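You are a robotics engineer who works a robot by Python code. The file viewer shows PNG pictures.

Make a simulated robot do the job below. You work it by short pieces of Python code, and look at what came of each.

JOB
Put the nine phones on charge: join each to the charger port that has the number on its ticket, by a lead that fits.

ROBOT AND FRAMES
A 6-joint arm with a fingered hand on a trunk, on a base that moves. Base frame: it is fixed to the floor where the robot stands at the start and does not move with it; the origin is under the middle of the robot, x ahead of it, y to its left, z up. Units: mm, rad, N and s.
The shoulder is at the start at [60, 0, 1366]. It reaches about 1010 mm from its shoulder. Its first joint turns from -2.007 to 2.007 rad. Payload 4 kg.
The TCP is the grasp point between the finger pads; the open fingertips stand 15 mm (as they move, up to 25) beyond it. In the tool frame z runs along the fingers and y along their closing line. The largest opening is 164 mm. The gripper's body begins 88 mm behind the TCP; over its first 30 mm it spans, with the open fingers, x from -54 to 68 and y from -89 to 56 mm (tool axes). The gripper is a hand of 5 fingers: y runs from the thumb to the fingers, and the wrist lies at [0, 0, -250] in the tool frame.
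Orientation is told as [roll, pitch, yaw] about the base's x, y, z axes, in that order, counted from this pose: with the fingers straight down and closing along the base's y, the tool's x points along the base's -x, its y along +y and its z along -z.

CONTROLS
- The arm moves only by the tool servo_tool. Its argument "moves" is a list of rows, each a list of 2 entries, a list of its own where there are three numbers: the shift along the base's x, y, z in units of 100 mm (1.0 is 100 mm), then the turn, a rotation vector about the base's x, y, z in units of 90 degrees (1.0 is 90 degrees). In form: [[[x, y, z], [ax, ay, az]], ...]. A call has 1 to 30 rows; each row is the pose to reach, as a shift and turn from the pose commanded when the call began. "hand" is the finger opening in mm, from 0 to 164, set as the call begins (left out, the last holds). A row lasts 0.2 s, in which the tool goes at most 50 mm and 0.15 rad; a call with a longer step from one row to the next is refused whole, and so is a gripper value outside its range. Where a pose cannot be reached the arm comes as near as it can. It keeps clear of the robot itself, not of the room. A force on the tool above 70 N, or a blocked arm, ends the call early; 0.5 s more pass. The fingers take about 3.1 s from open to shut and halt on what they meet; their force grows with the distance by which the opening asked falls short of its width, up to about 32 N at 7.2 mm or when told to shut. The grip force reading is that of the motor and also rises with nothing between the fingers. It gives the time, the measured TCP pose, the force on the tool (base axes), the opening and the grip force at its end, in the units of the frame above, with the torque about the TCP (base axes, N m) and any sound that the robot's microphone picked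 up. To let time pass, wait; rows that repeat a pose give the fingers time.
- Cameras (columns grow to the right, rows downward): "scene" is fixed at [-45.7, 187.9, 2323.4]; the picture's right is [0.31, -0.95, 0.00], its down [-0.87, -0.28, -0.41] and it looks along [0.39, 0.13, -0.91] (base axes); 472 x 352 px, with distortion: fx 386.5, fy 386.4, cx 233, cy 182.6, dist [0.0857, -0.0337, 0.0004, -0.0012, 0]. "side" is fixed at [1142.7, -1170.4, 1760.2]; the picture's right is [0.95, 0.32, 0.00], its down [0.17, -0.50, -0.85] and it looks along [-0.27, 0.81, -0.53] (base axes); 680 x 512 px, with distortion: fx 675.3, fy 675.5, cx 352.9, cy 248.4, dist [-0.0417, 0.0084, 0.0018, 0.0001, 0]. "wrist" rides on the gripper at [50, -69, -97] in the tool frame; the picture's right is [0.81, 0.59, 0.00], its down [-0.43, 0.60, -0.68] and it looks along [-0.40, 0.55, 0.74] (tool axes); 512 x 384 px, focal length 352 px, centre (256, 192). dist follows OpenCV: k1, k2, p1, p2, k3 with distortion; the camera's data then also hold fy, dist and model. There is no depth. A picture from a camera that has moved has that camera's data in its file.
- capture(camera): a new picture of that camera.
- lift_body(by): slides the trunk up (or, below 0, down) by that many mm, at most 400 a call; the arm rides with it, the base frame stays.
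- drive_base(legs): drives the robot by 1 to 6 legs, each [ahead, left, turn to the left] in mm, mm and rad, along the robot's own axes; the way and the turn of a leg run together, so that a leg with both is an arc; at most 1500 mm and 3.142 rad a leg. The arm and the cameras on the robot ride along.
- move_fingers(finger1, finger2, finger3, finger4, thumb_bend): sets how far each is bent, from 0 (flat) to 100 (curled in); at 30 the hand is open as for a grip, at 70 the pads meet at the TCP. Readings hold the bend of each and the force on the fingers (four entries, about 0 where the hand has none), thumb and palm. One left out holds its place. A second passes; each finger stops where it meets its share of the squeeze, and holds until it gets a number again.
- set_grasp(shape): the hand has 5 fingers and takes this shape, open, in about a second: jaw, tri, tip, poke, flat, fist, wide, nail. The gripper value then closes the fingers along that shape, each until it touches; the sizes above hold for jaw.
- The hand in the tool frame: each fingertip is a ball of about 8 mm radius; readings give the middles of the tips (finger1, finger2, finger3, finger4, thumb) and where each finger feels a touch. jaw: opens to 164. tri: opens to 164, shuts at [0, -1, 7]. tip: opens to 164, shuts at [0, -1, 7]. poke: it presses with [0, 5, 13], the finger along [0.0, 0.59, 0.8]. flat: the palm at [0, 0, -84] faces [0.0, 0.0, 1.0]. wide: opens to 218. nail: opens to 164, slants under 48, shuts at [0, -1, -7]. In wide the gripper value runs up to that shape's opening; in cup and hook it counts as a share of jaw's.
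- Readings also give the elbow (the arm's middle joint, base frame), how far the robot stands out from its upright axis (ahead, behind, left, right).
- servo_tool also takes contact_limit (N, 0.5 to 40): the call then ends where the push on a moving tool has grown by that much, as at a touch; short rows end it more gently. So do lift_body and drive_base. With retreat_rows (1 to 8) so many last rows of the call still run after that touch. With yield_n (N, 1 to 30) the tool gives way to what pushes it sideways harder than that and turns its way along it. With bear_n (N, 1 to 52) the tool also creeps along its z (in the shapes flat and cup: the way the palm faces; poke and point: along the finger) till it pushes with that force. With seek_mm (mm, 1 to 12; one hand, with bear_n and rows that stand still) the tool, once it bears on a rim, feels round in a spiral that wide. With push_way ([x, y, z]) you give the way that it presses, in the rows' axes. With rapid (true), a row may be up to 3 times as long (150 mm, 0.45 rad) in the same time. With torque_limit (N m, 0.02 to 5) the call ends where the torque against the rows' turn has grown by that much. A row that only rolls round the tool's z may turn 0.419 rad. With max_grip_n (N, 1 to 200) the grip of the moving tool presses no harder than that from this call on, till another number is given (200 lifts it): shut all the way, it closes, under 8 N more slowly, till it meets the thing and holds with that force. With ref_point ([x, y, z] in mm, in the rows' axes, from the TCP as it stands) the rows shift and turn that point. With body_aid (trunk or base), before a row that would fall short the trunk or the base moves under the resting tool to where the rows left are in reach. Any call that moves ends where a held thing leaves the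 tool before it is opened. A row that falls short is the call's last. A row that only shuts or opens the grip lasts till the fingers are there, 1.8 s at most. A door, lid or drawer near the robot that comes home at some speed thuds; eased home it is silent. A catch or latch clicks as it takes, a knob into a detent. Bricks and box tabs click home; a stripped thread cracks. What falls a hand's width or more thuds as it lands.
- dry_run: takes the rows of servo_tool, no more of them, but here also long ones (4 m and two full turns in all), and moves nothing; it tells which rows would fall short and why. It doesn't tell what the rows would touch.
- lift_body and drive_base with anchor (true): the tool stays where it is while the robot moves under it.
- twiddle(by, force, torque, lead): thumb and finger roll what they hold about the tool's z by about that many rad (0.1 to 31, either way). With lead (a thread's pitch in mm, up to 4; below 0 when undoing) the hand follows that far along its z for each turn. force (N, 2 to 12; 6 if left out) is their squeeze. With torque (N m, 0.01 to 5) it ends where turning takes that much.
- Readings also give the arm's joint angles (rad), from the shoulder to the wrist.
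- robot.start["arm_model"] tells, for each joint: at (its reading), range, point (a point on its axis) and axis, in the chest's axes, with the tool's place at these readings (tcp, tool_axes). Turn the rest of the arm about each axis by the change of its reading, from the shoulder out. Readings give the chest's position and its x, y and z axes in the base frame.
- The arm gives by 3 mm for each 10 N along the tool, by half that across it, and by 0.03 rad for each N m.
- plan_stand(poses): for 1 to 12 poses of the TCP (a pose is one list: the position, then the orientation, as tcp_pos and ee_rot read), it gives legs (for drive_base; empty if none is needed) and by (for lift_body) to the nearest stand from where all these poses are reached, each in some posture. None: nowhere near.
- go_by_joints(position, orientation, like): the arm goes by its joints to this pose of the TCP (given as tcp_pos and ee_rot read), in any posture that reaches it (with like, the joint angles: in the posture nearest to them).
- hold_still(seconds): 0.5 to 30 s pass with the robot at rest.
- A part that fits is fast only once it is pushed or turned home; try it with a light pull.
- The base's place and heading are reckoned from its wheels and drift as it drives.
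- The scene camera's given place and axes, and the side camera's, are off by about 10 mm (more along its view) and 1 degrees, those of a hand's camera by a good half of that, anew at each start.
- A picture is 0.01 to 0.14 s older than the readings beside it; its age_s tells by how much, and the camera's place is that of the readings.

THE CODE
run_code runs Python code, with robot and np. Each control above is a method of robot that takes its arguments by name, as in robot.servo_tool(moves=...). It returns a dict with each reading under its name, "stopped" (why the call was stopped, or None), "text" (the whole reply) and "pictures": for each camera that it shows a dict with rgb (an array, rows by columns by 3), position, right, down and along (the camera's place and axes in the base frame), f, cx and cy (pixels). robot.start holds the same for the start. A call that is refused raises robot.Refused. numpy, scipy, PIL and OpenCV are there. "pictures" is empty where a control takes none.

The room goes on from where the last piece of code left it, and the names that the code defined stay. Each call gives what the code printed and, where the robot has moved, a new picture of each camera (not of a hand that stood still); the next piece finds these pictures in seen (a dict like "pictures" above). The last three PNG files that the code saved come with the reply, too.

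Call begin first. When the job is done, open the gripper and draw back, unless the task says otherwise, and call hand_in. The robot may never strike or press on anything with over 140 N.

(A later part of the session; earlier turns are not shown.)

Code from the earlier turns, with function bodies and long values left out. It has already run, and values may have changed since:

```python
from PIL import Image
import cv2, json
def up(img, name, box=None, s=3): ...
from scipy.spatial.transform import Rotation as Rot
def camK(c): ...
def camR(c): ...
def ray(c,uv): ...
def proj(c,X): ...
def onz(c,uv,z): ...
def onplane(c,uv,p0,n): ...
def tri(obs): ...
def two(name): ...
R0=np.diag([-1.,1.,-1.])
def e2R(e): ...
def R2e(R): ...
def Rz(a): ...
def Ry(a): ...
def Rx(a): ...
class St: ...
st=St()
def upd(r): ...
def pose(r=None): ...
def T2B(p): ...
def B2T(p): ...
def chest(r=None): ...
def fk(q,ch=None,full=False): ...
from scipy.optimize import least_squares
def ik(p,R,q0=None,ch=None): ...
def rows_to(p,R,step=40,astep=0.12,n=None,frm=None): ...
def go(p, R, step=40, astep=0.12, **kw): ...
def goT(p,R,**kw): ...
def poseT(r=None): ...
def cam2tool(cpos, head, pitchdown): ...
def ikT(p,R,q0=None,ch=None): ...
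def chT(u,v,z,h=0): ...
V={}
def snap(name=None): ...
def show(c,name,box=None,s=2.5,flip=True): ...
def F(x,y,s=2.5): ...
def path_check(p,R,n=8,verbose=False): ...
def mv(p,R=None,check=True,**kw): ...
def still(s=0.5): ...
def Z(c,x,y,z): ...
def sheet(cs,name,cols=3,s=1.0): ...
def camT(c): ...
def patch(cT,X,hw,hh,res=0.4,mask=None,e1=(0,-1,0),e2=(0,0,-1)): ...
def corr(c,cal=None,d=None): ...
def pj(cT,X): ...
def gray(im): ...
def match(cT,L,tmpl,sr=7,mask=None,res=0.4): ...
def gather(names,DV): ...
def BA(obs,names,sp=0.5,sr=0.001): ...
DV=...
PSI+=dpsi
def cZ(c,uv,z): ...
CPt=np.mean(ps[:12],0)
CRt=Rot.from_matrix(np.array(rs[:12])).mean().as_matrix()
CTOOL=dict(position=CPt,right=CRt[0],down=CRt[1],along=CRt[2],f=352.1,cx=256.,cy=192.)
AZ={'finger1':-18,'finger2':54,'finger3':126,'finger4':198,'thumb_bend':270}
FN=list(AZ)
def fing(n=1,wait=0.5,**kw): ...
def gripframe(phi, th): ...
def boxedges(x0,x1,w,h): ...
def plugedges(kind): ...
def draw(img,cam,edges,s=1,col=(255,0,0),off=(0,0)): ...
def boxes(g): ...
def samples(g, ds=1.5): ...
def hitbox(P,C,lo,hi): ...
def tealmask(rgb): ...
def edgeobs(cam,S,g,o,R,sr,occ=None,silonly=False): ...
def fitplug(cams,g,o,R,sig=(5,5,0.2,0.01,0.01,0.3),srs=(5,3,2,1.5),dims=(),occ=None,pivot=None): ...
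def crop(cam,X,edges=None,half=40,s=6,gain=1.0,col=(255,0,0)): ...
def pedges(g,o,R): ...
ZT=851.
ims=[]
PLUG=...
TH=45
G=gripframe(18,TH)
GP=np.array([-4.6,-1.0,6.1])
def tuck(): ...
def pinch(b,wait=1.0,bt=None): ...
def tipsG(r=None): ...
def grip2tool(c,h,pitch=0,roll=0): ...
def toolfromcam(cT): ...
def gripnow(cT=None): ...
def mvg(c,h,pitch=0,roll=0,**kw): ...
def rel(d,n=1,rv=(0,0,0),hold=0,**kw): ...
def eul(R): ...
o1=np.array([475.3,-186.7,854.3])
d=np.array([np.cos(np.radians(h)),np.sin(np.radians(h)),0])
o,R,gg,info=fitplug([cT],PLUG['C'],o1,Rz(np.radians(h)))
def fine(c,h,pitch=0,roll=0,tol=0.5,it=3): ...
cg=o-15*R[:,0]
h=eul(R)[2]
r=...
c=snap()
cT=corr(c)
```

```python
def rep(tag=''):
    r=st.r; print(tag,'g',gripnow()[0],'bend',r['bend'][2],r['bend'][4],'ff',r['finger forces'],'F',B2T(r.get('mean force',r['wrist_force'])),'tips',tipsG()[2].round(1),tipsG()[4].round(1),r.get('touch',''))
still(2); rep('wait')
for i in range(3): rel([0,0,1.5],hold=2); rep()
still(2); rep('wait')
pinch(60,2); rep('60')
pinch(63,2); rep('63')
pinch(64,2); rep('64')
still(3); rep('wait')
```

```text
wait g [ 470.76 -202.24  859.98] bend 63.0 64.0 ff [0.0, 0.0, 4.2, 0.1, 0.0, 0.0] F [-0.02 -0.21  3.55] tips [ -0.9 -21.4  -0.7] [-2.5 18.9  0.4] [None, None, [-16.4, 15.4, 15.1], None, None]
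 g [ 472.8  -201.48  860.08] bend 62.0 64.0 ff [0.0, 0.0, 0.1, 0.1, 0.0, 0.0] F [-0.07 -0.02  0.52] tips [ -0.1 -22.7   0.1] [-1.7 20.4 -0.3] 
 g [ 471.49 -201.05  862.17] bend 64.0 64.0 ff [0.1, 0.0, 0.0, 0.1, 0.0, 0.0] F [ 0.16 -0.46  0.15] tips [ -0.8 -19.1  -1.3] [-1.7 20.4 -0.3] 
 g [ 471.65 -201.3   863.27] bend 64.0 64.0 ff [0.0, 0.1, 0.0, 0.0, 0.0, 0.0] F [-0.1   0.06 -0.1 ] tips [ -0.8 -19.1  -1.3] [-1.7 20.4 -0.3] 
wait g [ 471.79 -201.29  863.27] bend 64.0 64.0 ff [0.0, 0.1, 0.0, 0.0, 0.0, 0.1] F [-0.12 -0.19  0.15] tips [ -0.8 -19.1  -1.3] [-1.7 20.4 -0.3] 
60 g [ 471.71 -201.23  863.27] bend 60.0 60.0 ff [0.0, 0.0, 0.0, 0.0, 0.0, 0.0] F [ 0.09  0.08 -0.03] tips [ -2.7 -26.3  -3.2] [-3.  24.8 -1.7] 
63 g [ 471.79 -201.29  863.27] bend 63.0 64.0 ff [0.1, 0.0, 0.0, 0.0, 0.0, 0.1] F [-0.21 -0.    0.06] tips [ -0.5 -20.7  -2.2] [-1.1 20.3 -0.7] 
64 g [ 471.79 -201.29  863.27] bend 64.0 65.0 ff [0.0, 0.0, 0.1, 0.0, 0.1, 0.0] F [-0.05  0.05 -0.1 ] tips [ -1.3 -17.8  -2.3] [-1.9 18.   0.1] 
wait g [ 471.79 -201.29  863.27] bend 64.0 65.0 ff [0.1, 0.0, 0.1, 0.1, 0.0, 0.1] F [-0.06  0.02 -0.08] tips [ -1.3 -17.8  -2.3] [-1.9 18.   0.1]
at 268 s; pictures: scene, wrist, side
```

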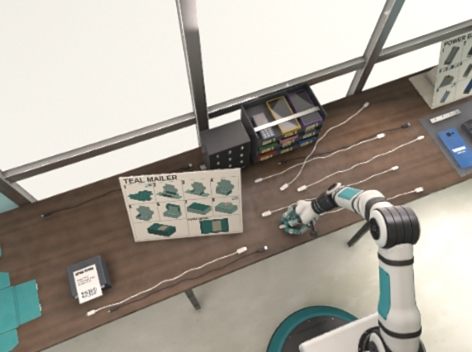

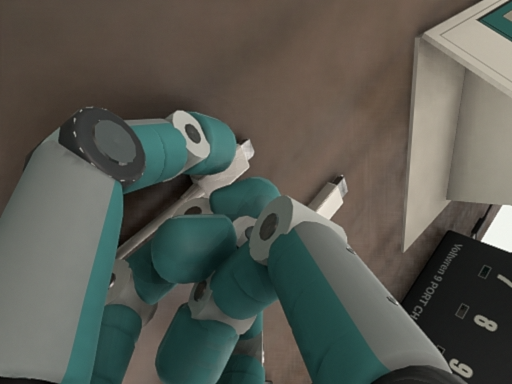

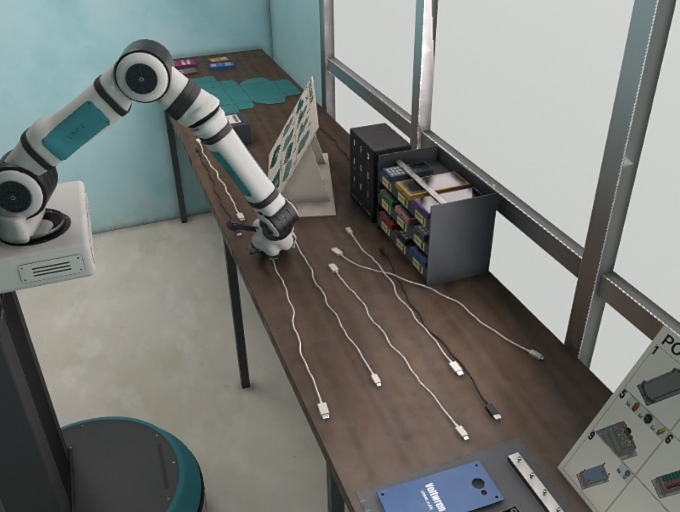

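```python
def occ_teal(Pw,cam):
    if '_t' not in cam: cam['_t']=cv2.dilate(tealmask(cam['rgb']),np.ones((3,3),np.uint8))
    uv=np.round(pj(cam,Pw)).astype(int); return cam['_t'][uv[:,1].clip(0,383),uv[:,0].clip(0,511)]>0
cT=corr(snap()); o,R,gg,info=fitplug([cT],PLUG['C'],o,R,occ=occ_teal); pg,Rg=gripnow(cT); print(Rg.T@(o-pg),eul(Rg.T@R),info['n'])
lat=(Rg.T@(o-15*R[:,0]-pg))[1]
rel(Rg[:,1]*lat+[0,0,-1.8],rv=Rg[:,0]*np.radians(-2),hold=2,ref_point=list(map(float,pose()[1]@GP))); rep('down')
for b in [66,68,72,80]:
    pinch(b,0); rep(f'{b}'); still(1.5); rep('  w')
print(st.r['text'])
c=snap(); cT=corr(c)
Image.fromarray(crop(cT,o,pedges(gg,o,R),80,5)).save('a.png')
```

```text
[ 14.8    0.03 -10.06] [-0.37 -0.33  1.97] 35
down g [ 470.93 -201.3   862.29] bend 64.0 65.0 ff [0.0, 0.0, 0.0, 0.1, 0.0, 0.0] F [-0.59 -0.04  0.  ] tips [ -1.3 -17.8  -2.3] [-1.9 18.   0.1] 
66 g [ 471.01 -201.37  862.29] bend 66.0 68.0 ff [0.0, 0.1, 0.0, 0.0, 0.0, 0.1] F [0.02 0.12 0.02] tips [ -0.2 -14.9  -0. ] [-0.9 14.4  1.5] 
  w g [ 471.01 -201.37  862.29] bend 66.0 68.0 ff [0.0, 0.0, 0.0, 0.0, 0.1, 0.0] F [ 0.09 -0.25  0.19] tips [ -0.2 -14.9  -0. ] [-0.9 14.4  1.5] 
68 g [ 471.44 -201.33  862.79] bend 68.0 70.0 ff [0.0, 0.1, 3.9, 0.0, 1.4, 0.1] F [ 0.32 -0.04  0.82] tips [  1.8 -11.5   1.8] [-2.5  8.2  6. ] [None, None, [-8.8, 6.3, 13.1], None, [-5.6, -4.0, 8.4]]
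  w g [ 471.22 -201.28  862.79] bend 71.0 65.0 ff [0.1, 0.0, 4.4, 0.0, 1.0, 0.0] F [1.32 0.74 2.38] tips [-1.5 -7.5  1.9] [-3.5 12.5  5. ] [None, None, [-10.2, 1.9, 10.0], None, [-4.4, -8.7, 8.0]]
72 g [ 471.57 -201.18  862.09] bend 69.0 72.0 ff [0.0, 0.0, 6.9, 0.0, 4.4, 0.0] F [ 0.33 -0.03  1.95] tips [ 3.7 -9.1  1.3] [0.6 8.1 1.5] [None, None, [-7.5, 6.1, 14.4], None, [-5.4, -5.8, 14.3]]
  w g [ 471.34 -203.87  862.59] bend 72.0 70.0 ff [0.0, 0.1, 8.4, 0.1, 8.0, 0.1] F [0.76 0.76 4.75] tips [ 6.4 -4.1  9.5] [ 1.6 11.   0. ] [None, None, [0.7, 1.5, 12.8], None, [-1.0, -8.9, 15.7]]
80 g [ 471.36 -203.23  862.59] bend 71.0 74.0 ff [0.1, 0.1, 11.5, 0.0, 12.3, 0.1] F [-0.43  0.42  3.38] tips [ 2.9 -8.2  6.1] [2.  7.5 0.8] [None, None, [-2.2, 6.0, 13.4], None, [-2.6, -7.1, 15.4]]
  w g [ 472.24 -200.96  861.09] bend 74.0 73.0 ff [0.0, 0.1, 0.0, 0.0, 0.0, 0.0] F [-0.3   0.    1.57] tips [ 2.  -2.3  9.5] [2.  5.7 2.1] 
time: 279.7
tcp_pos: [490.6, 149.5, 868.7]
ee_rot: [0.334, 0.728, -0.521]
wrist_force: [-0.6, -0.8, 1.0]
mean force: [-0.23, -0.19, 1.57]
ft_torque: [-0.01, -0.01, 0.02]
grip_width: 53.8
finger_force: 0.0
shape: fingers
bend: [100.0, 94.0, 74.0, 82.0, 73.0]
finger forces: [0.0, 0.1, 0.0, 0.0, 0.0, 0.0]
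fingertips: [[-21.5, 8.3, -57.8], [-9.8, -14.2, -35.5], [2.4, 3.7, 0.8], [8.9, 0.9, -13.3], [-0.1, -5.5, 6.0]]
joint angles: [0.243, 0.792, 0.0, 1.85, 1.042, 0.953, -1.304]
elbow: [382.4, -100.3, 1382.8]
trunk travel left (down, up): [-690.0, 300.0]
robot x, y, heading: [78.8, -257.4, 0.689]
stands out: [625.0, 324.0, 308.0, 308.0]
chest position: [83.4, -257.4, 1162.9]
chest axes: [[0.7718, 0.6358, -0.0017], [-0.6358, 0.7718, -0.0004], [0.0011, 0.0014, 1.0]]
at 280 s; pictures: scene, wrist, side, a.png
```

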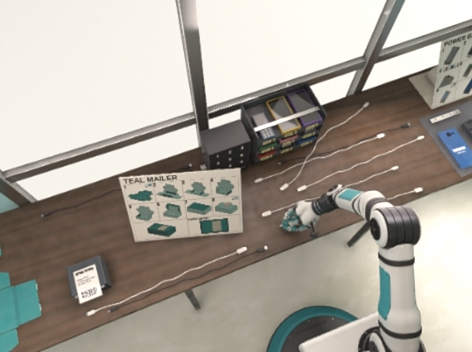

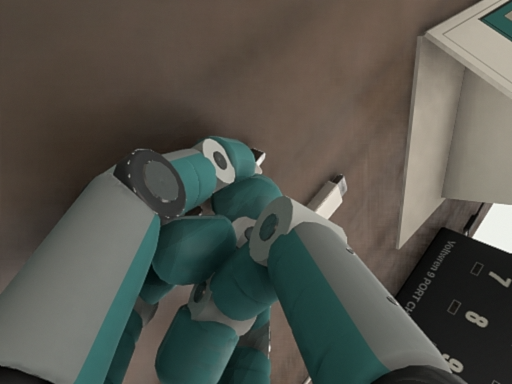

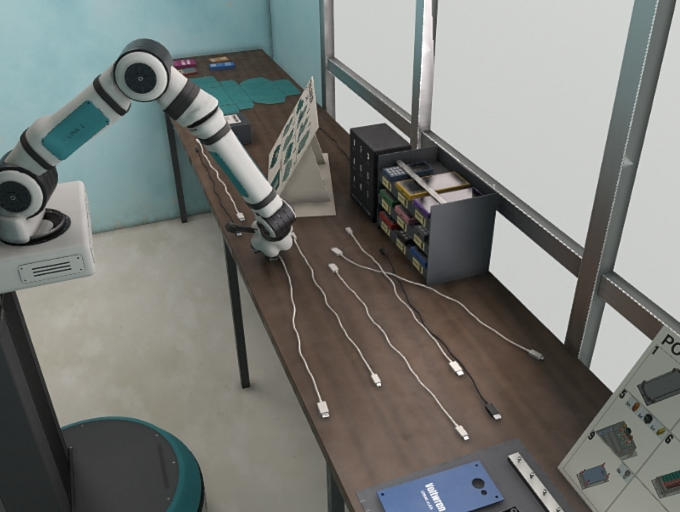

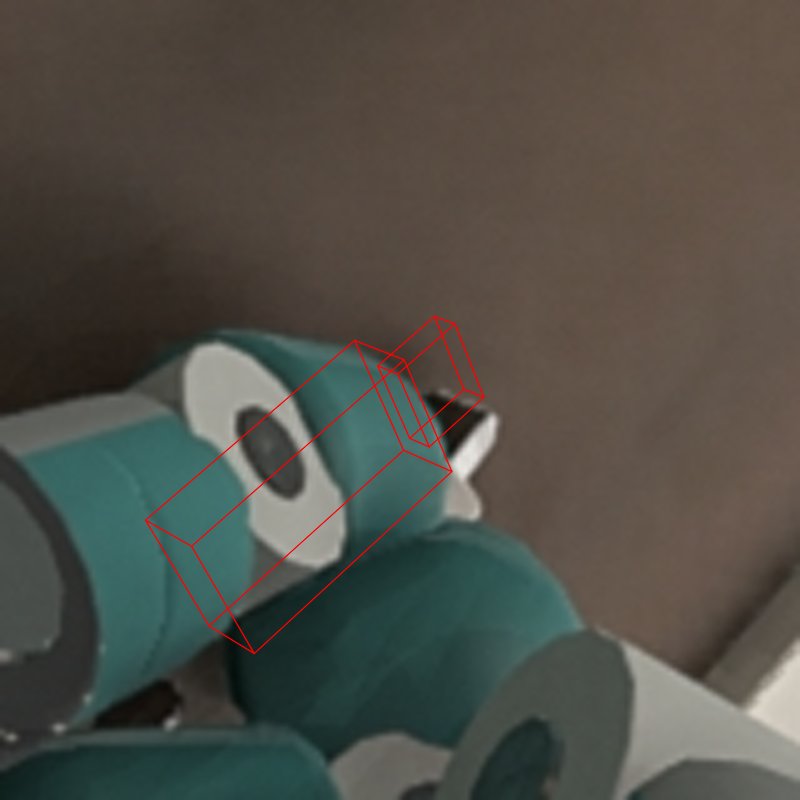

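```python
pinch(60,2); rep()
rel([0,0,30],2); still(); rep()
c=snap(); cT=corr(c)
Image.fromarray(crop(cT,o,pedges(gg,o,R),80,4)).save('a.png')
```

```text
g [ 472.51 -203.29  861.39] bend 60.0 61.0 ff [0.0, 0.1, 0.2, 0.1, 0.0, 0.0] F [-0.83  0.06  3.55] tips [ -2.  -26.9  -3.2] [-6.2 19.5  5.3] 
 g [ 473.42 -202.99  889.79] bend 60.0 61.0 ff [0.1, 0.1, 0.0, 0.1, 0.0, 0.0] F [ 0.25  0.04 -0.11] tips [ -2.  -26.9  -3.2] [-3.1 24.5 -1.4]
at 284 s; pictures: scene, wrist, side, a.png
```

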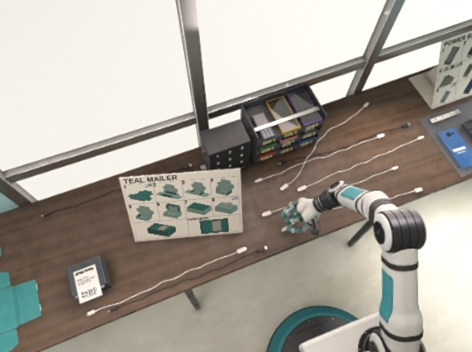

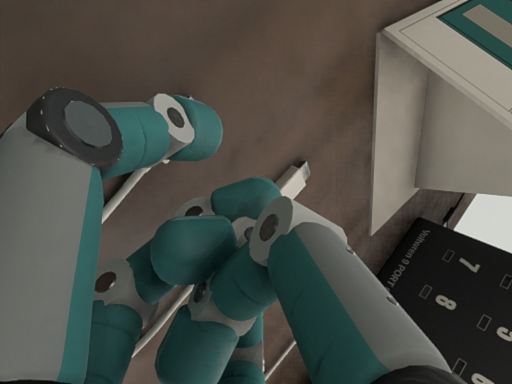

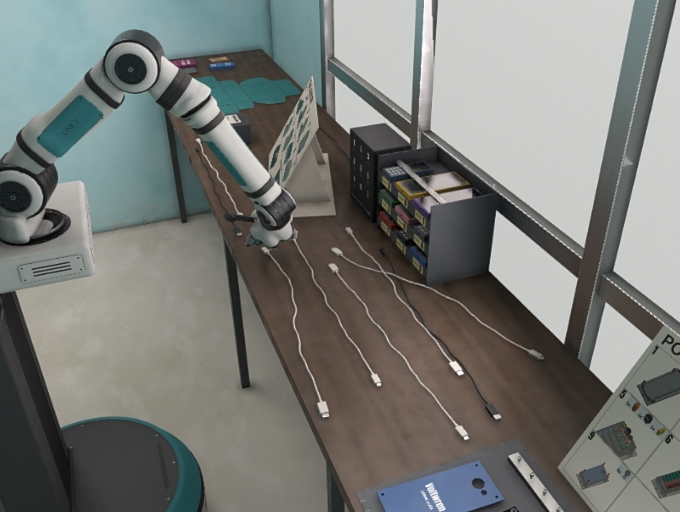

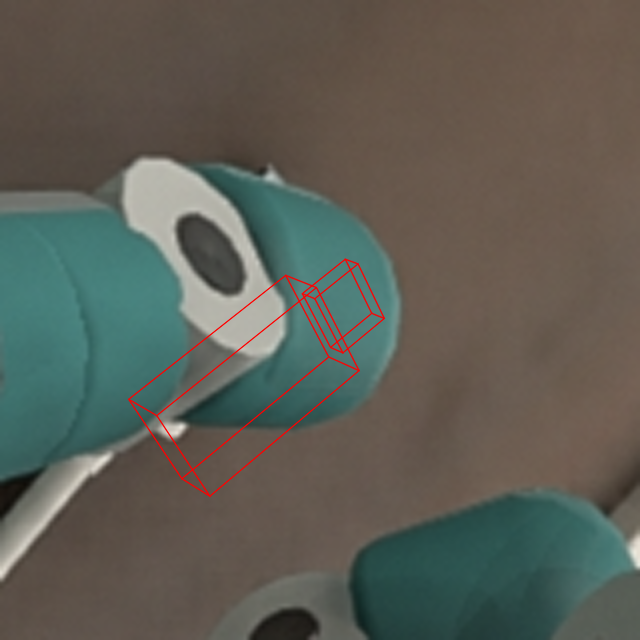

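```python
pinch(64,1.5,bt=63)
mvg([490,-125,875],84,roll=-2); still()
rel([0,0,-11],2); still(); rep('start')
for i in range(12):
    r=rel([0,0,-0.6],hold=4); rep()
    if B2T(r['mean force'])[2]>3: break
still(2); rep('wait')
for b in [65,66,67,68]:
    pinch(b,1.0,bt=b-1); rep(b)
rel([0,0,10],2); still(); rep('up')
```

```text
start g [ 489.9  -122.99  864.79] bend 64.0 64.0 ff [0.0, 0.1, 0.0, 0.0, 0.1, 0.1] F [ 0.11 -0.05  0.11] tips [ -1.  -17.9  -2.1] [-2.1 19.7 -0.3] 
 g [ 490.13 -121.48  863.59] bend 64.0 64.0 ff [0.0, 0.0, 0.1, 0.0, 0.0, 0.0] F [-0.32 -0.05  0.06] tips [ -1.  -17.9  -2.1] [-2.1 19.7 -0.3] 
 g [ 490.13 -121.48  863.59] bend 64.0 64.0 ff [0.1, 0.1, 0.0, 0.0, 0.0, 0.0] F [ 0.02  0.09 -0.2 ] tips [ -1.  -17.9  -2.1] [-2.1 19.7 -0.3] 
 g [ 488.81 -123.51  864.79] bend 64.0 64.0 ff [0.0, 0.0, 0.1, 0.0, 0.1, 0.1] F [-0.08 -0.09  0.47] tips [ -1.  -17.9  -2.1] [-2.1 19.7 -0.3] 
 g [ 488.81 -123.51  864.79] bend 64.0 64.0 ff [0.0, 0.0, 0.0, 0.1, 0.0, 0.1] F [-0.17  0.16 -0.02] tips [ -1.  -17.9  -2.1] [-2.1 19.7 -0.3] 
 g [ 489.07 -123.99  863.79] bend 64.0 64.0 ff [0.1, 0.0, 0.0, 0.0, 0.1, 0.0] F [-0.13 -0.09 -0.17] tips [ -1.  -17.9  -2.1] [-2.1 19.7 -0.3] 
 g [ 488.74 -123.45  861.69] bend 64.0 64.0 ff [0.0, 0.1, 0.0, 0.1, 0.0, 0.0] F [-0.33  0.08 -0.08] tips [ -1.  -17.9  -2.1] [-2.1 19.7 -0.3] 
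 g [ 488.74 -123.45  861.69] bend 64.0 64.0 ff [0.0, 0.0, 0.1, 0.1, 0.0, 0.0] F [-0.09  0.01 -0.09] tips [ -1.  -17.9  -2.1] [-2.1 19.7 -0.3] 
 g [ 490.   -123.34  861.19] bend 64.0 64.0 ff [0.0, 0.0, 0.0, 0.0, 0.1, 0.0] F [ 0.22 -0.2  -0.04] tips [ -1.  -17.9  -2.1] [-2.1 19.7 -0.3] 
 g [ 488.95 -123.5   860.79] bend 64.0 64.0 ff [0.1, 0.1, 0.0, 0.0, 0.1, 0.0] F [-0.28  0.15 -0.17] tips [ -1.  -17.9  -2.1] [-2.1 19.7 -0.3] 
 g [ 489.67 -123.58  858.69] bend 64.0 65.0 ff [0.1, 0.1, 0.4, 0.0, 0.0, 0.0] F [-0.02 -0.27  0.78] tips [  0.7 -17.4  -0.7] [-5.9 13.7  7.6] [None, None, [-13.8, 12.9, 16.1], None, None]
 g [ 489.82 -123.92  859.2 ] bend 64.0 64.0 ff [0.0, 0.1, 5.0, 0.1, 0.0, 0.1] F [0.72 0.47 3.9 ] tips [ -0.8 -19.4  -2.5] [-5.1 15.3  4.4] [None, None, [-16.0, 12.4, 15.9], None, None]
wait g [ 488.15 -123.86  859.59] bend 63.0 65.0 ff [0.1, 0.1, 4.3, 0.0, 0.0, 0.0] F [0.34 0.11 3.66] tips [ -2.7 -21.3  -2.3] [-5.8 13.7  6. ] [None, None, [-16.4, 13.9, 14.1], None, None]
65 g [ 488.4  -123.41  858.69] bend 64.0 65.0 ff [0.1, 0.0, 0.2, 0.0, 0.9, 0.0] F [-0.04 -0.15  1.54] tips [ -0.2 -18.7  -0.4] [-2.3 16.7  1.1] [None, None, None, None, [-5.5, -16.6, 12.4]]
66 g [ 488.18 -123.5   858.89] bend 68.0 66.0 ff [0.0, 0.0, 0.6, 0.0, 0.0, 0.1] F [0.06 0.1  0.77] tips [ -1.2 -11.7   0.2] [-3.3 10.6  4.7] [None, None, [-12.0, 5.2, 14.9], None, None]
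67 g [ 488.44 -123.2   858.89] bend 68.0 68.0 ff [0.0, 0.0, 1.5, 0.1, 0.1, 0.0] F [ 0.02 -0.18  1.06] tips [ -1.5 -11.9   0. ] [-0.6 13.6  0.6] [None, None, [-12.3, 6.5, 14.6], None, None]
68 g [ 488.46 -123.48  858.69] bend 68.0 69.0 ff [0.0, 0.1, 0.2, 0.1, 0.0, 0.0] F [-0.13 -0.01  0.32] tips [ 1.4 -9.8 -1. ] [-0.7 12.3  1.4] 
up g [ 488.94 -123.2   868.4 ] bend 68.0 69.0 ff [0.0, 0.1, 0.0, 0.0, 0.1, 0.1] F [-0.06 -0.21 -0.12] tips [  1.2 -11.    0.5] [-0.7 12.3  1.4]
at 315 s; pictures: scene, wrist, side
```

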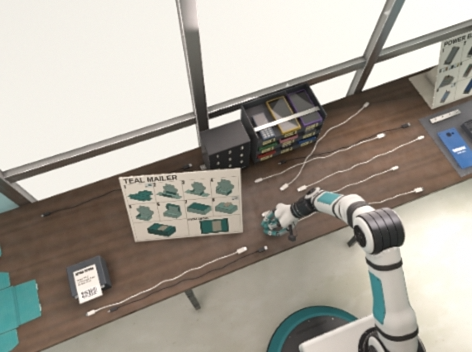

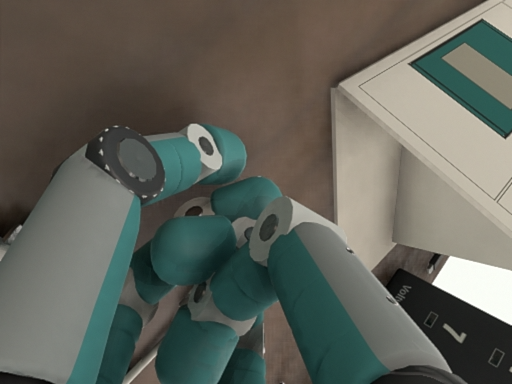

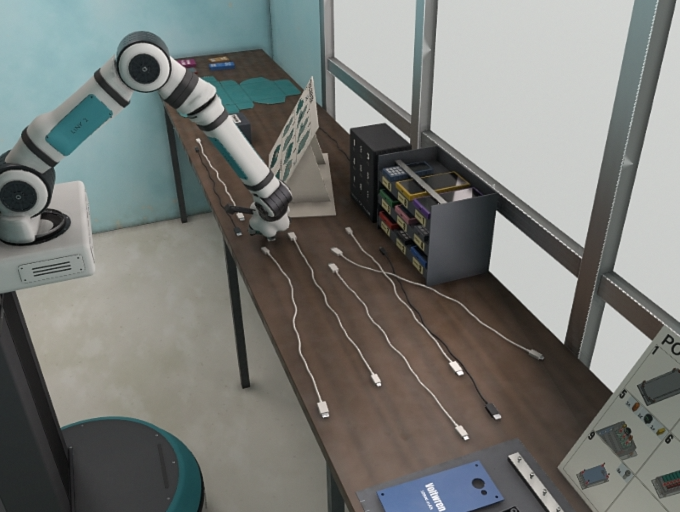

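```python
rel([0,-40,70],3)
fing(**{k:25 for k in FN}); still(2)
upd(robot.set_grasp(shape='nail'))
def Rv(h): return Rz(np.radians(h-180))@R0   # tool vertical, +x along heading h
mv([465,-200,930],Rv(84)); still()
def ortho(cT,cx,cy,hu,hv,z=None,res=0.5):
    # picture up = +u, left = +v
    z=ZT+7 if z is None else z
    return patch(cT,[cx,cy,z],hv,hu,res,None,e1=(0,-1,0),e2=(-1,0,0))
def gridded(im,cx,cy,hu,hv,res,step=20):
    im=im.copy()
    for u in range(int(np.ceil((cx-hu)/step))*step,int(cx+hu)+1,step):
        y=int(round((cx+hu-u)/res)); cv2.line(im,(0,y),(8,y),(255,255,0),1); cv2.putText(im,str(u),(10,y+4),0,0.4,(255,255,0),1)
        for v in range(int(np.ceil((cy-hv)/step))*step,int(cy+hv)+1,step):
            x=int(round((cy+hv-v)/res)); cv2.circle(im,(x,y),1,(255,255,0),-1)
    for v in range(int(np.ceil((cy-hv)/step))*step,int(cy+hv)+1,step):
        x=int(round((cy+hv-v)/res)); cv2.putText(im,str(v),(x-16,12),0,0.4,(255,255,0),1)
    return im
def findplug(cT,kind,o,h,dark=False,sr=18,hr=35):
    g=PLUG[kind]; c0=np.array(o[:2])-g['L']/2*np.array([np.cos(np.radians(h)),np.sin(np.radians(h))]); best=None; res=0.5
    for hh in np.arange(h-hr,h+hr+1,4):
        d=np.array([np.cos(np.radians(hh)),np.sin(np.radians(hh)),0]); l=np.array([-d[1],d[0],0])
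        hw=round((g['L']/2+4)/res)*res; hv=round((g['w']/2+5)/res)*res
        im,bad=patch(cT,[c0[0],c0[1],ZT+g['h']],hw+sr,hv+sr,res,None,e1=d,e2=l); a=im.astype(np.float32)
        f=np.minimum(a.min(2),np.percentile(a.min(2),98)) if not dark else -a[...,0]
        if dark: f[tealmask(im)>0]=np.median(f)
        xs,ys=np.meshgrid(np.arange(-hw,hw+1e-6,res),np.arange(-hv,hv+1e-6,res)); t=((np.abs(xs)<=g['L']/2)&(np.abs(ys)<=g['w']/2)).astype(np.float32)
        if not dark: t[(xs>0)&(np.abs(ys)<g['mw']/2)&(t==0)]=0.6; t[(xs<0)&(np.abs(ys)<2.5)&(t==0)]=0.8
        rr=cv2.matchTemplate(f,t,cv2.TM_CCOEFF); _,mx,_,(x,y)=cv2.minMaxLoc(rr)
        if best is None or mx>best[0]: best=(mx,np.r_[c0,0]+d*(x*res-sr+g['L']/2)+l*(y*res-sr),hh)
    o=best[1]; o[2]=ZT+g['h']/2
    return fitplug([cT],g,o,Rz(np.radians(best[2])),srs=(4,3,2,1.5),occ=occ_teal)
ZT=851.3
cT=corr(snap()); o,R,gg,info=findplug(cT,'C',[465,-187],90); print(o,eul(R),info['n'],info['rms'])
Image.fromarray(crop(cT,o,pedges(gg,o,R),50,4)).save('a.png')
```

```text
[ 456.8  -188.76  854.31] [ -0.03  -0.58 101.2 ] 82 0.44
at 323 s; pictures: scene, wrist, side, a.png
```

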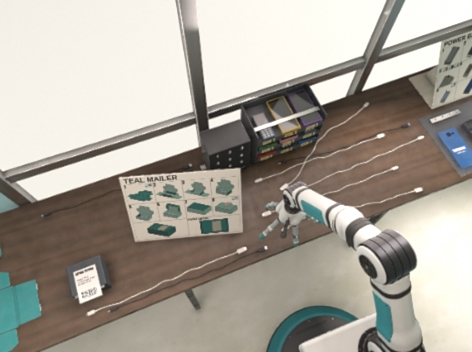

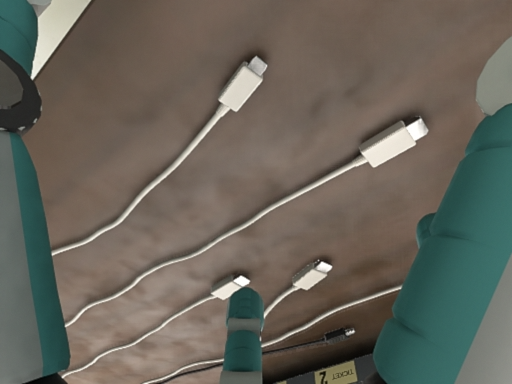

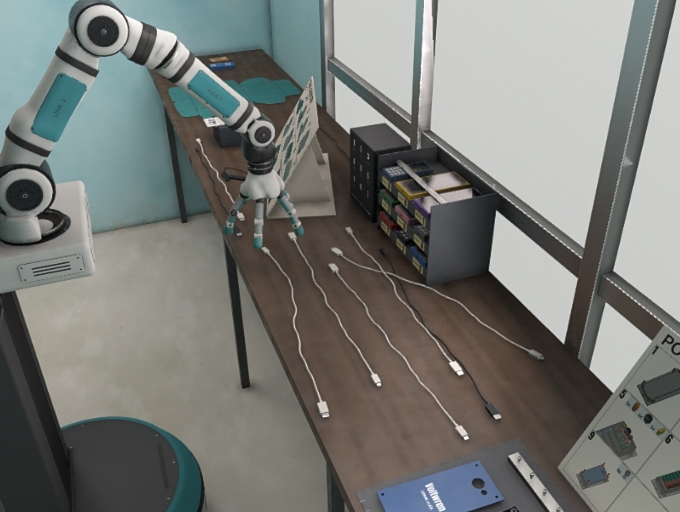

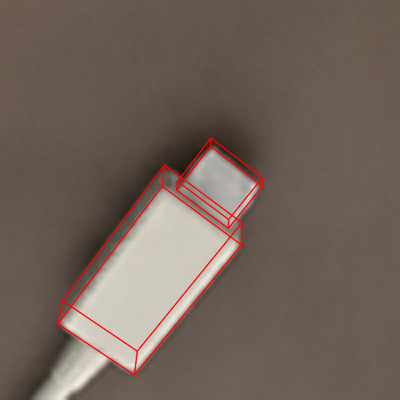

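```python
def repn(tag=''):
    r=st.r; print(tag,'p',poseT()[0],'w',r['grip_width'],'gf',r['finger_force'],'ff',r['finger forces'],'F',B2T(r.get('mean force',r['wrist_force'])),'tips',r['fingertips'][1],r['fingertips'][2],r['fingertips'][4],[t for t in r.get('touch',[]) if t],r['stopped'] or '')
h=eul(R)[2]; Rt=Rv(h); cc=o-12*R[:,0]; pt=np.array([cc[0],cc[1],ZT+20])-Rt@np.array([0,-1.5,0])
mv(pt,Rt,hand=23); still(2.5); repn('hover')
cT=corr(snap()); p_,R_=toolfromcam(cT); print(p_-pt)
rel([pt[0]-p_[0],pt[1]-p_[1],-14],2,hold=1); repn('low')
rel([0,0,0],1,hold=7,bear_n=3); repn('bear')
rel([0,0,0],1,hold=7,bear_n=3,hand=0,max_grip_n=5); repn('shut')
c1=snap()
rel([0,0,32],4); still(1); repn('lift')
c2=snap()
Image.fromarray(np.hstack([crop(CTOOL|{'rgb':c['rgb']},[0,0,0],None,70,5) for c in (c1,c2)])).save('a.png')
```

```text
hover p [ 459.37 -199.03  871.7 ] w 23.0 gf 0.1 ff [0.0, 0.1, 0.1, 0.0, 0.1, 0.1] F [-0.18 -0.01  0.07] tips [11.9, 16.2, -8.4] [-10.9, 15.6, -8.6] [0.0, -18.2, -6.4] [] 
[-1.03  0.66  0.58]
low p [ 461.61 -201.18  856.3 ] w 23.2 gf 0.0 ff [0.1, 0.1, 0.1, 0.0, 0.0, 0.1] F [-0.69 -0.2  -0.5 ] tips [11.9, 16.2, -8.4] [-10.9, 15.6, -8.6] [0.0, -18.2, -6.4] [] 
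bear p [ 462.66 -200.24  849.6 ] w 23.3 gf 0.0 ff [0.2, 0.2, 0.2, 0.0, 2.0, 0.1] F [-0.19 -0.24  0.53] tips [11.9, 16.2, -8.4] [-10.9, 15.6, -8.6] [-0.5, -19.4, -8.3] [[0.1, -18.6, 0.2]] 
shut p [ 462.18 -199.57  852.3 ] w 13.2 gf 4.7 ff [2.1, 1.6, 2.0, 2.5, 3.6, 0.0] F [-0.12 -0.32  3.99] tips [7.9, 11.7, -8.2] [-8.1, 11.8, -8.2] [-0.9, -12.9, -7.4] [[105.7, -34.2, 2.3], [7.8, 6.2, -6.9], [-8.1, 4.9, -5.5], [-105.1, -35.7, 2.1], [0.3, -7.1, -8.3]] 
lift p [ 462.69 -200.52  881.7 ] w 13.0 gf 4.9 ff [0.0, 1.9, 2.2, 0.1, 4.2, 0.1] F [ 0.08 -0.04 -0.09] tips [8.3, 10.9, -8.5] [-7.7, 11.2, -7.6] [0.3, -13.5, -8.6] [[9.4, 4.8, -5.4], [-8.1, 3.9, -4.5], [-0.2, -8.8, -7.0]]
at 335 s; pictures: scene, wrist, side, a.png
```

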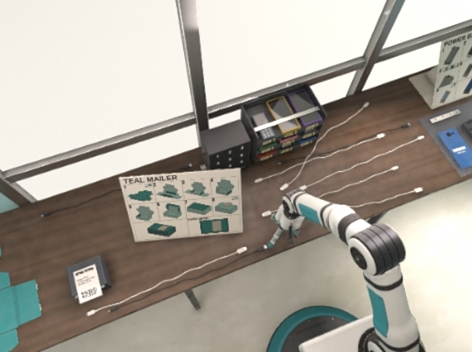

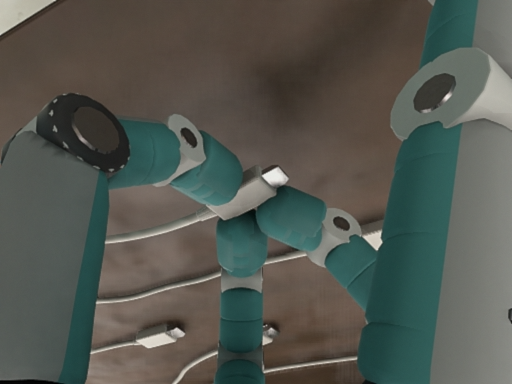

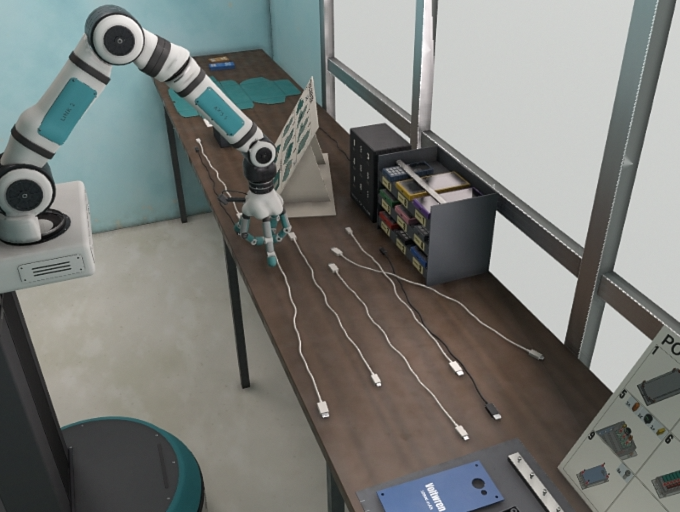

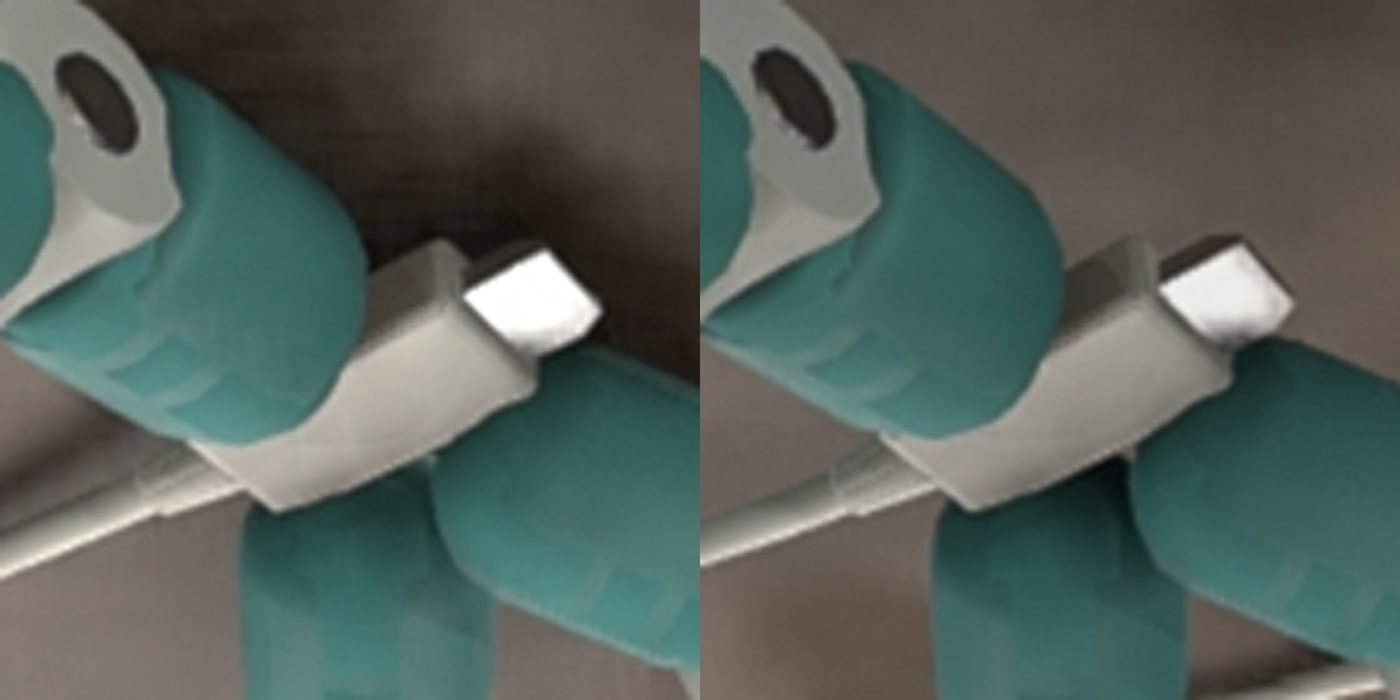

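```python
for nm,uv,xo in [('PIP',(96,130),10.5),('DIP',(190,137),9.5)]: print(nm,onplane(CTOOL,uv,[xo,0,0],np.array([1,0,0])))
cs=[]
def tcrop(c,half=60,s=3.2,X=(0,0,0),edges=None,gain=1): return crop(CTOOL|{'rgb':c['rgb']},X,edges,half,s,gain)
rel([0,0,-12],1,hold=4,max_grip_n=10); still(1.5); repn('10N'); cs.append(snap())
fing(wait=1.5,finger1=20,finger4=20); repn('f14'); print(st.r['shape'],st.r['bend']); cs.append(snap())
fing(wait=1.5,finger2=55); repn('f2'); print(st.r['shape'],st.r['bend']); cs.append(snap())
still(4); repn('wait'); cs.append(snap())
Image.fromarray(np.hstack([tcrop(c) for c in cs])).save('a.png')
```

```text
PIP [ 10.5  -56.45 -41.37]
DIP [  9.5  -34.51 -15.8 ]
10N p [ 462.78 -201.64  872.3 ] w 12.7 gf 9.9 ff [0.0, 4.7, 4.6, 0.0, 9.3, 0.1] F [-0.13 -0.02  0.07] tips [8.3, 10.9, -8.5] [-7.7, 11.2, -7.6] [0.3, -13.5, -8.6] [[7.7, 4.2, -3.4], [-8.4, 4.5, -2.4], [-0.5, -7.6, -4.9]] 
f14 p [ 462.78 -201.64  872.3 ] w 82.1 gf 9.6 ff [0.1, 4.7, 4.7, 0.2, 9.3, 0.0] F [ 0.1  -0.03  0.04] tips [8.3, 10.9, -8.5] [-7.7, 11.2, -7.6] [0.3, -13.5, -8.6] [[7.7, 4.7, -2.8], [-7.9, 4.4, -2.7], [0.0, -8.2, -4.6]] 
fingers [21.0, 73.0, 73.0, 20.0, 61.0]
f2 p [ 462.78 -201.64  872.3 ] w 82.8 gf 6.5 ff [0.0, 0.0, 6.1, 0.0, 6.0, 0.1] F [ 0.06 -0.05 -0.16] tips [16.3, 21.2, -2.5] [-8.7, 11.2, -7.8] [-0.3, -11.9, -8.3] [[-8.5, 5.2, -4.3], [-2.5, -6.8, -3.8]] 
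fingers [20.0, 64.0, 73.0, 20.0, 62.0]
wait p [ 462.78 -201.64  872.3 ] w 83.0 gf 6.3 ff [0.0, 0.0, 6.0, 0.1, 6.0, 0.0] F [ 0.01  0.   -0.1 ] tips [16.3, 21.2, -2.5] [-8.7, 11.2, -7.8] [-0.3, -11.9, -8.3] [[-9.0, 4.9, -4.0], [-2.8, -7.9, -4.3]]
at 346 s; pictures: scene, wrist, side, a.png
```

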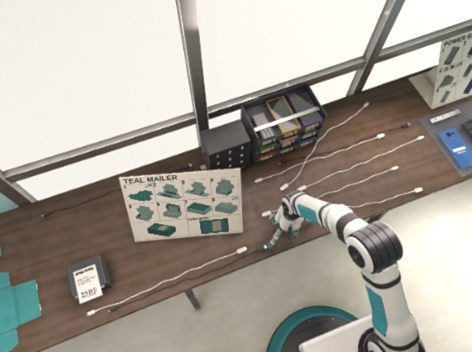

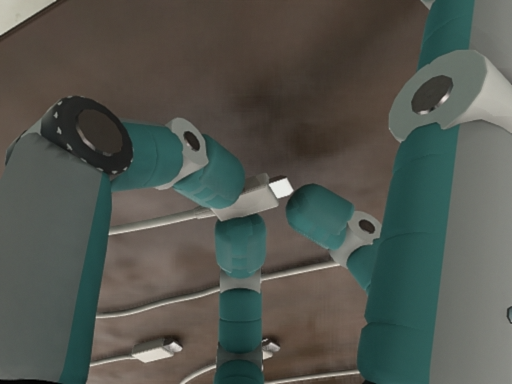

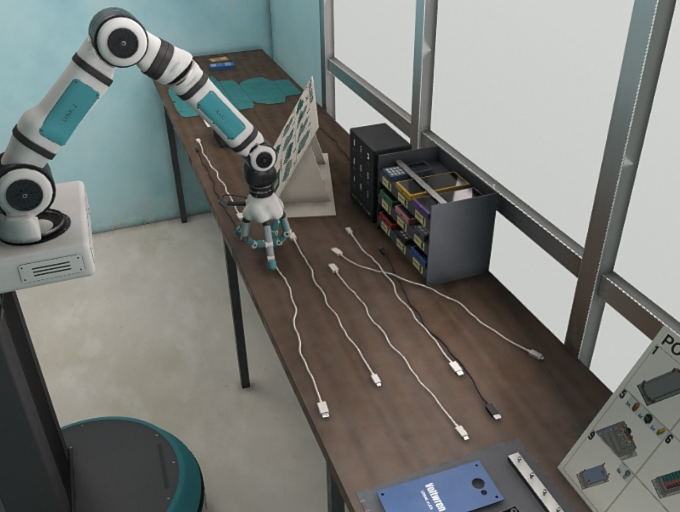

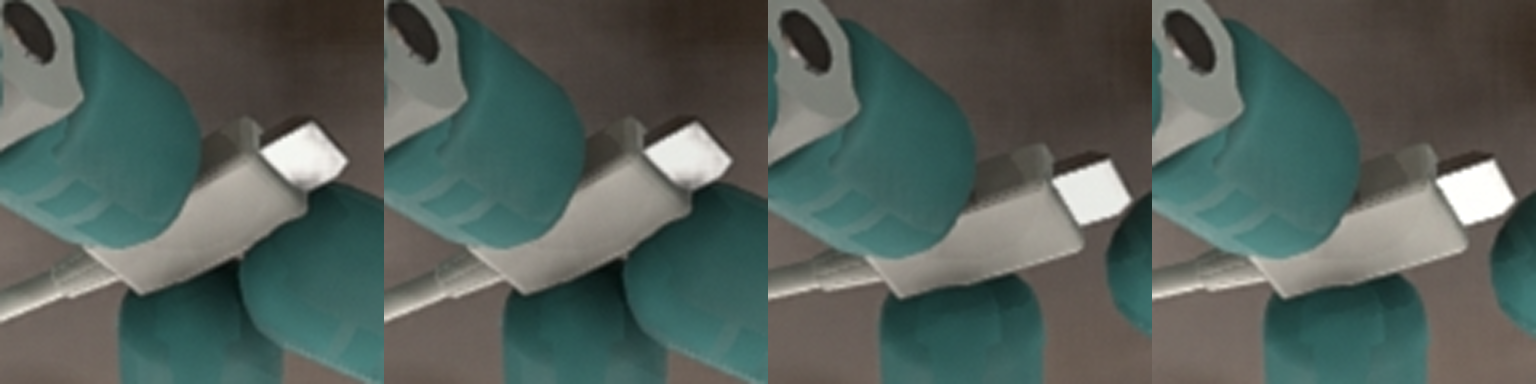

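```python
rel([0,0,-18],3,hold=1); repn('down')
r=upd(robot.servo_tool(moves=[[[0,0,0],[0,0,0]]]*5,hand=26)); repn('open')
rel([0,0,60],3); still(); repn('up'); print(st.r['shape'])
def tipsr(tag=''):
    t=np.array(st.r['fingertips']); print(tag,st.r['bend'],' '.join(f'({np.dot(t[i,:2],[np.cos(np.radians(a)),np.sin(np.radians(a))]):.1f},{t[i,2]:.1f})' for i,a in enumerate(AZ.values())),st.r['finger forces'])
def hand(w,n=3,**kw): return upd(robot.servo_tool(moves=[[[0,0,0],[0,0,0]]]*n,hand=w,**kw))
upd(robot.set_grasp(shape='nail')); hand(34); still(2.5); tipsr('nail34')
fing(wait=2,finger2=30); tipsr('f2 30')
for k in ['finger1','finger2','finger4']:
    fing(wait=3.5,**{k:100}); tipsr(k)
cs=[snap()]
b3,bt=st.r['bend'][2],st.r['bend'][4]
for db in [2,4,6,8]:
    fing(wait=1.5,finger3=b3+db,thumb_bend=bt+db); tipsr(db); cs.append(snap())
Image.fromarray(np.hstack([tcrop(c,90,2) for c in cs[:1]+cs[2:]])).save('a.png')
```

```text
down p [ 463.62 -201.43  856.5 ] w 85.4 gf 11.3 ff [4.0, 3.4, 5.0, 4.4, 5.0, 0.0] F [-0.22 -0.73 11.7 ] tips [19.2, 24.4, -2.2] [-8.7, 12.7, -8.2] [-0.3, -12.1, -9.2] [[97.8, -32.7, 6.6], [14.0, 24.5, 6.7], [-8.4, 6.2, -6.8], [-99.6, -31.6, 6.7], [-3.2, -6.1, -4.5]] 
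open p [ 463.33 -198.97  856.1 ] w 25.6 gf 0.0 ff [1.7, 7.5, 0.3, 1.7, 0.5, 0.1] F [ 0.51  0.16 10.17] tips [17.5, 25.3, -2.2] [-9.0, 13.0, -8.1] [-0.3, -12.5, -7.5] [[98.9, -32.4, 7.0], [13.7, 23.5, 7.1], [-7.8, 6.4, -6.1], [-100.7, -33.0, 5.6], [-1.3, -5.6, -8.1]] 
up p [ 461.67 -201.1   911.3 ] w 29.6 gf 0.0 ff [0.0, 0.0, 0.1, 0.0, 0.0, 0.1] F [-0.07 -0.1   0.19] tips [16.6, 23.4, -7.3] [-11.2, 17.6, -8.2] [-0.6, -21.0, -7.8] [] 
nail
nail34 [7.0, 67.0, 67.0, 0.0, 56.0] (113.9,-6.7) (25.7,-7.1) (24.8,-6.9) (119.2,-10.4) (24.7,-6.9) [0.0, 0.0, 0.0, 0.0, 0.1, 0.0]
f2 30 [6.0, 41.0, 67.0, 0.0, 53.0] (113.9,-6.7) (68.3,8.2) (24.8,-6.9) (119.2,-10.4) (24.7,-6.9) [0.0, 0.0, 0.0, 0.0, 0.0, 0.0]
finger1 [64.0, 30.0, 67.0, 0.0, 53.0] (19.3,8.5) (90.0,7.1) (24.8,-6.9) (119.2,-10.4) (24.7,-6.9) [0.0, 0.0, 0.0, 0.0, 0.1, 0.0]
finger2 [96.0, 77.0, 67.0, 0.0, 53.0] (-22.5,-38.1) (-4.3,-3.6) (24.8,-6.9) (119.2,-10.4) (24.7,-6.9) [0.1, 0.1, 0.0, 0.1, 0.1, 0.1]
finger4 [100.0, 87.0, 67.0, 61.0, 53.0] (-20.3,-49.2) (-17.0,-20.3) (24.8,-6.9) (23.1,8.8) (24.7,-6.9) [0.1, 0.1, 0.1, 0.0, 0.1, 0.0]
2 [100.0, 88.0, 71.0, 78.0, 55.0] (-21.9,-49.9) (-17.9,-23.1) (12.1,0.5) (-2.4,-6.8) (34.2,3.0) [0.1, 0.0, 0.1, 0.0, 0.0, 0.0]
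4 [100.0, 89.0, 70.0, 79.0, 56.0] (-21.9,-51.1) (-18.5,-25.4) (8.1,6.7) (-2.7,-8.7) (31.5,2.5) [0.0, 0.1, 0.0, 0.0, 0.0, 0.0]
6 [100.0, 89.0, 71.0, 79.0, 59.0] (-21.9,-51.8) (-18.5,-25.4) (6.2,4.9) (-4.0,-9.2) (26.0,2.9) [0.0, 0.1, 0.1, 0.0, 0.1, 0.0]
8 [100.0, 89.0, 71.0, 79.0, 61.0] (-21.9,-51.8) (-18.5,-25.4) (6.2,4.9) (-4.0,-9.2) (22.4,2.8) [0.1, 0.0, 0.0, 0.0, 0.0, 0.1]
at 385 s; pictures: scene, wrist, side, a.png
```

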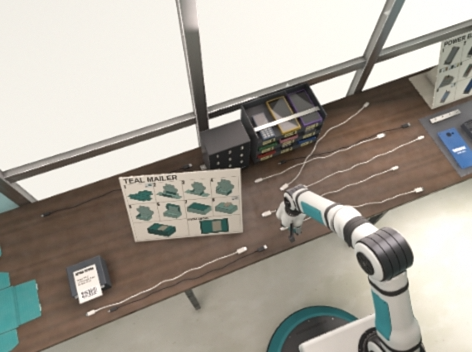

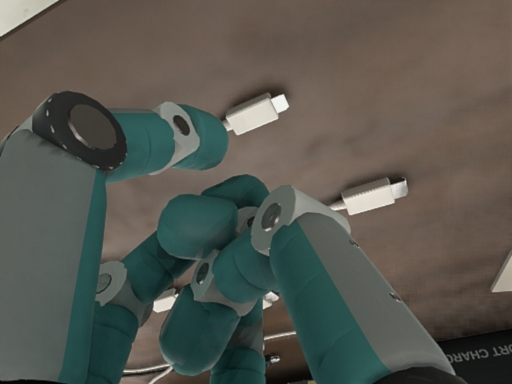

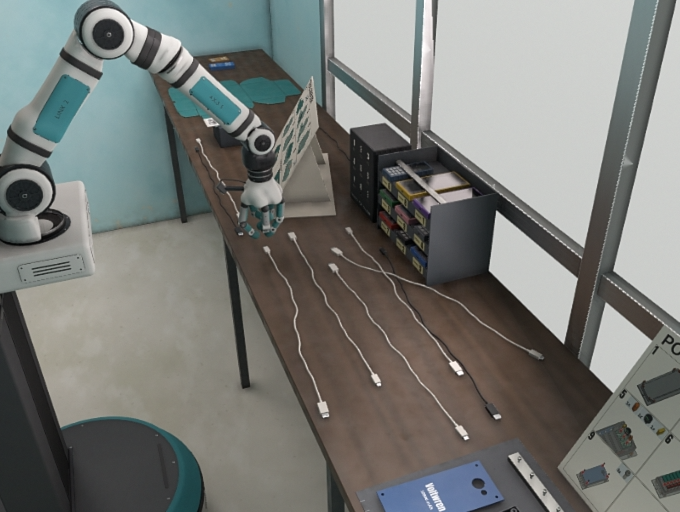

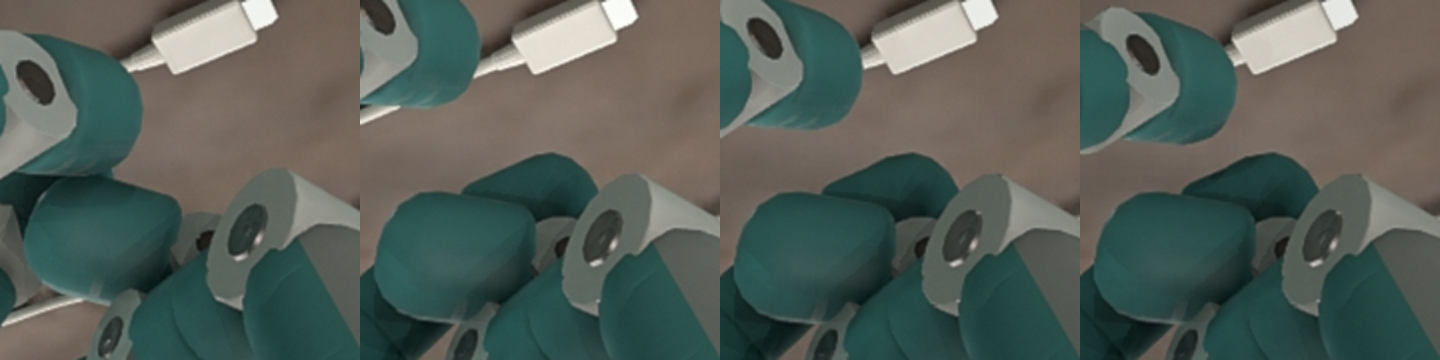

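```python
rel([30,0,40],2)
fing(wait=2,finger4=25,finger3=30,thumb_bend=30); fing(wait=2,finger2=25); fing(wait=2,finger1=25); tipsr()
upd(robot.set_grasp(shape='jaw')); hand(164,max_grip_n=200); still(1); tipsr()
def setgrip(phi,th,pair,gp):
    global G,GP,PAIR,PHI,TH
    PHI,TH,PAIR=phi,th,pair; G=gripframe(phi,th); GP=np.array(gp,float)
for k in ['thumb_bend','finger4','finger2']: fing(wait=2,**{k:100}); tipsr(k)
def pinch(b,wait=1.0,b2=None): return fing(wait=wait,**{PAIR[0]:b,PAIR[1]:b if b2 is None else b2})
def rep(tag=''):
    r=st.r; ii=[FN.index(k) for k in PAIR]; t=tipsG()
    print(tag,'g',gripnow()[0].round(1),'b',[int(r['bend'][i]) for i in ii],'ff',[r['finger forces'][i] for i in ii],'F',B2T(r.get('mean force',r['wrist_force'])).round(1),'tips',t[ii[0]].round(1),t[ii[1]].round(1),[((np.array(x)-GP)@G).round(1).tolist() for x in r.get('touch',[]) if x] or '',r['stopped'] or '')
e=np.array([np.cos(np.radians(54)),np.sin(np.radians(54)),0])
setgrip(234,45,['finger1','finger3'],e*4.6+[0,0,6.7])
pinch(55,1.5); pinch(63); tipsr()
p,R=grip2tool([510,-200,960],-20); print(path_check(T2B(p),Rz(PSI)@R))
mv(p,R); still(); rep()
cT=corr(snap())
```

```text
[71.0, 26.0, 30.0, 25.0, 30.0] (14.3,-1.9) (96.2,3.4) (90.3,6.8) (96.2,4.4) (93.9,6.0) [0.1, 0.0, 0.0, 0.1, 0.0, 0.0]
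 [30.0, 29.0, 30.0, 30.0, 30.0] (89.0,7.0) (89.9,7.3) (90.3,6.8) (89.9,5.6) (90.2,6.7) [0.0, 0.0, 0.1, 0.1, 0.0, 0.1]
thumb_bend [30.0, 29.0, 30.0, 30.0, 99.0] (89.0,7.0) (89.9,7.3) (90.3,6.8) (89.9,5.6) (-27.7,-36.4) [0.0, 0.1, 0.0, 0.1, 0.0, 0.0]
finger4 [30.0, 29.0, 30.0, 90.0, 100.0] (89.0,7.0) (89.9,7.3) (90.3,6.8) (-17.0,-27.1) (-30.4,-44.4) [0.0, 0.1, 0.0, 0.0, 0.0, 0.0]
finger2 [30.0, 81.0, 30.0, 93.0, 100.0] (89.0,7.0) (-8.1,-11.5) (90.3,6.8) (-17.3,-34.5) (-29.9,-49.0) [0.0, 0.0, 0.0, 0.0, 0.0, 0.0]
 [63.0, 81.0, 63.0, 93.0, 100.0] (23.9,7.6) (-8.2,-12.0) (22.5,6.9) (-17.0,-32.8) (-30.5,-51.0) [0.1, 0.0, 0.0, 0.1, 0.0, 0.1]
(np.float64(2.6695910241927585e-11), np.float64(0.30697788163809214), array([-0.29,  0.38,  0.  ,  2.24, -1.9 ,  0.46, -0.1 ]))
 g [ 508.4 -200.5  958.2] b [63, 63] ff [0.0, 0.0] F [-0.   0.3 -0.1] tips [ -1.  -22.9  -2.3] [-1.1 21.5 -1.4]
at 418 s; pictures: scene, wrist, side
```

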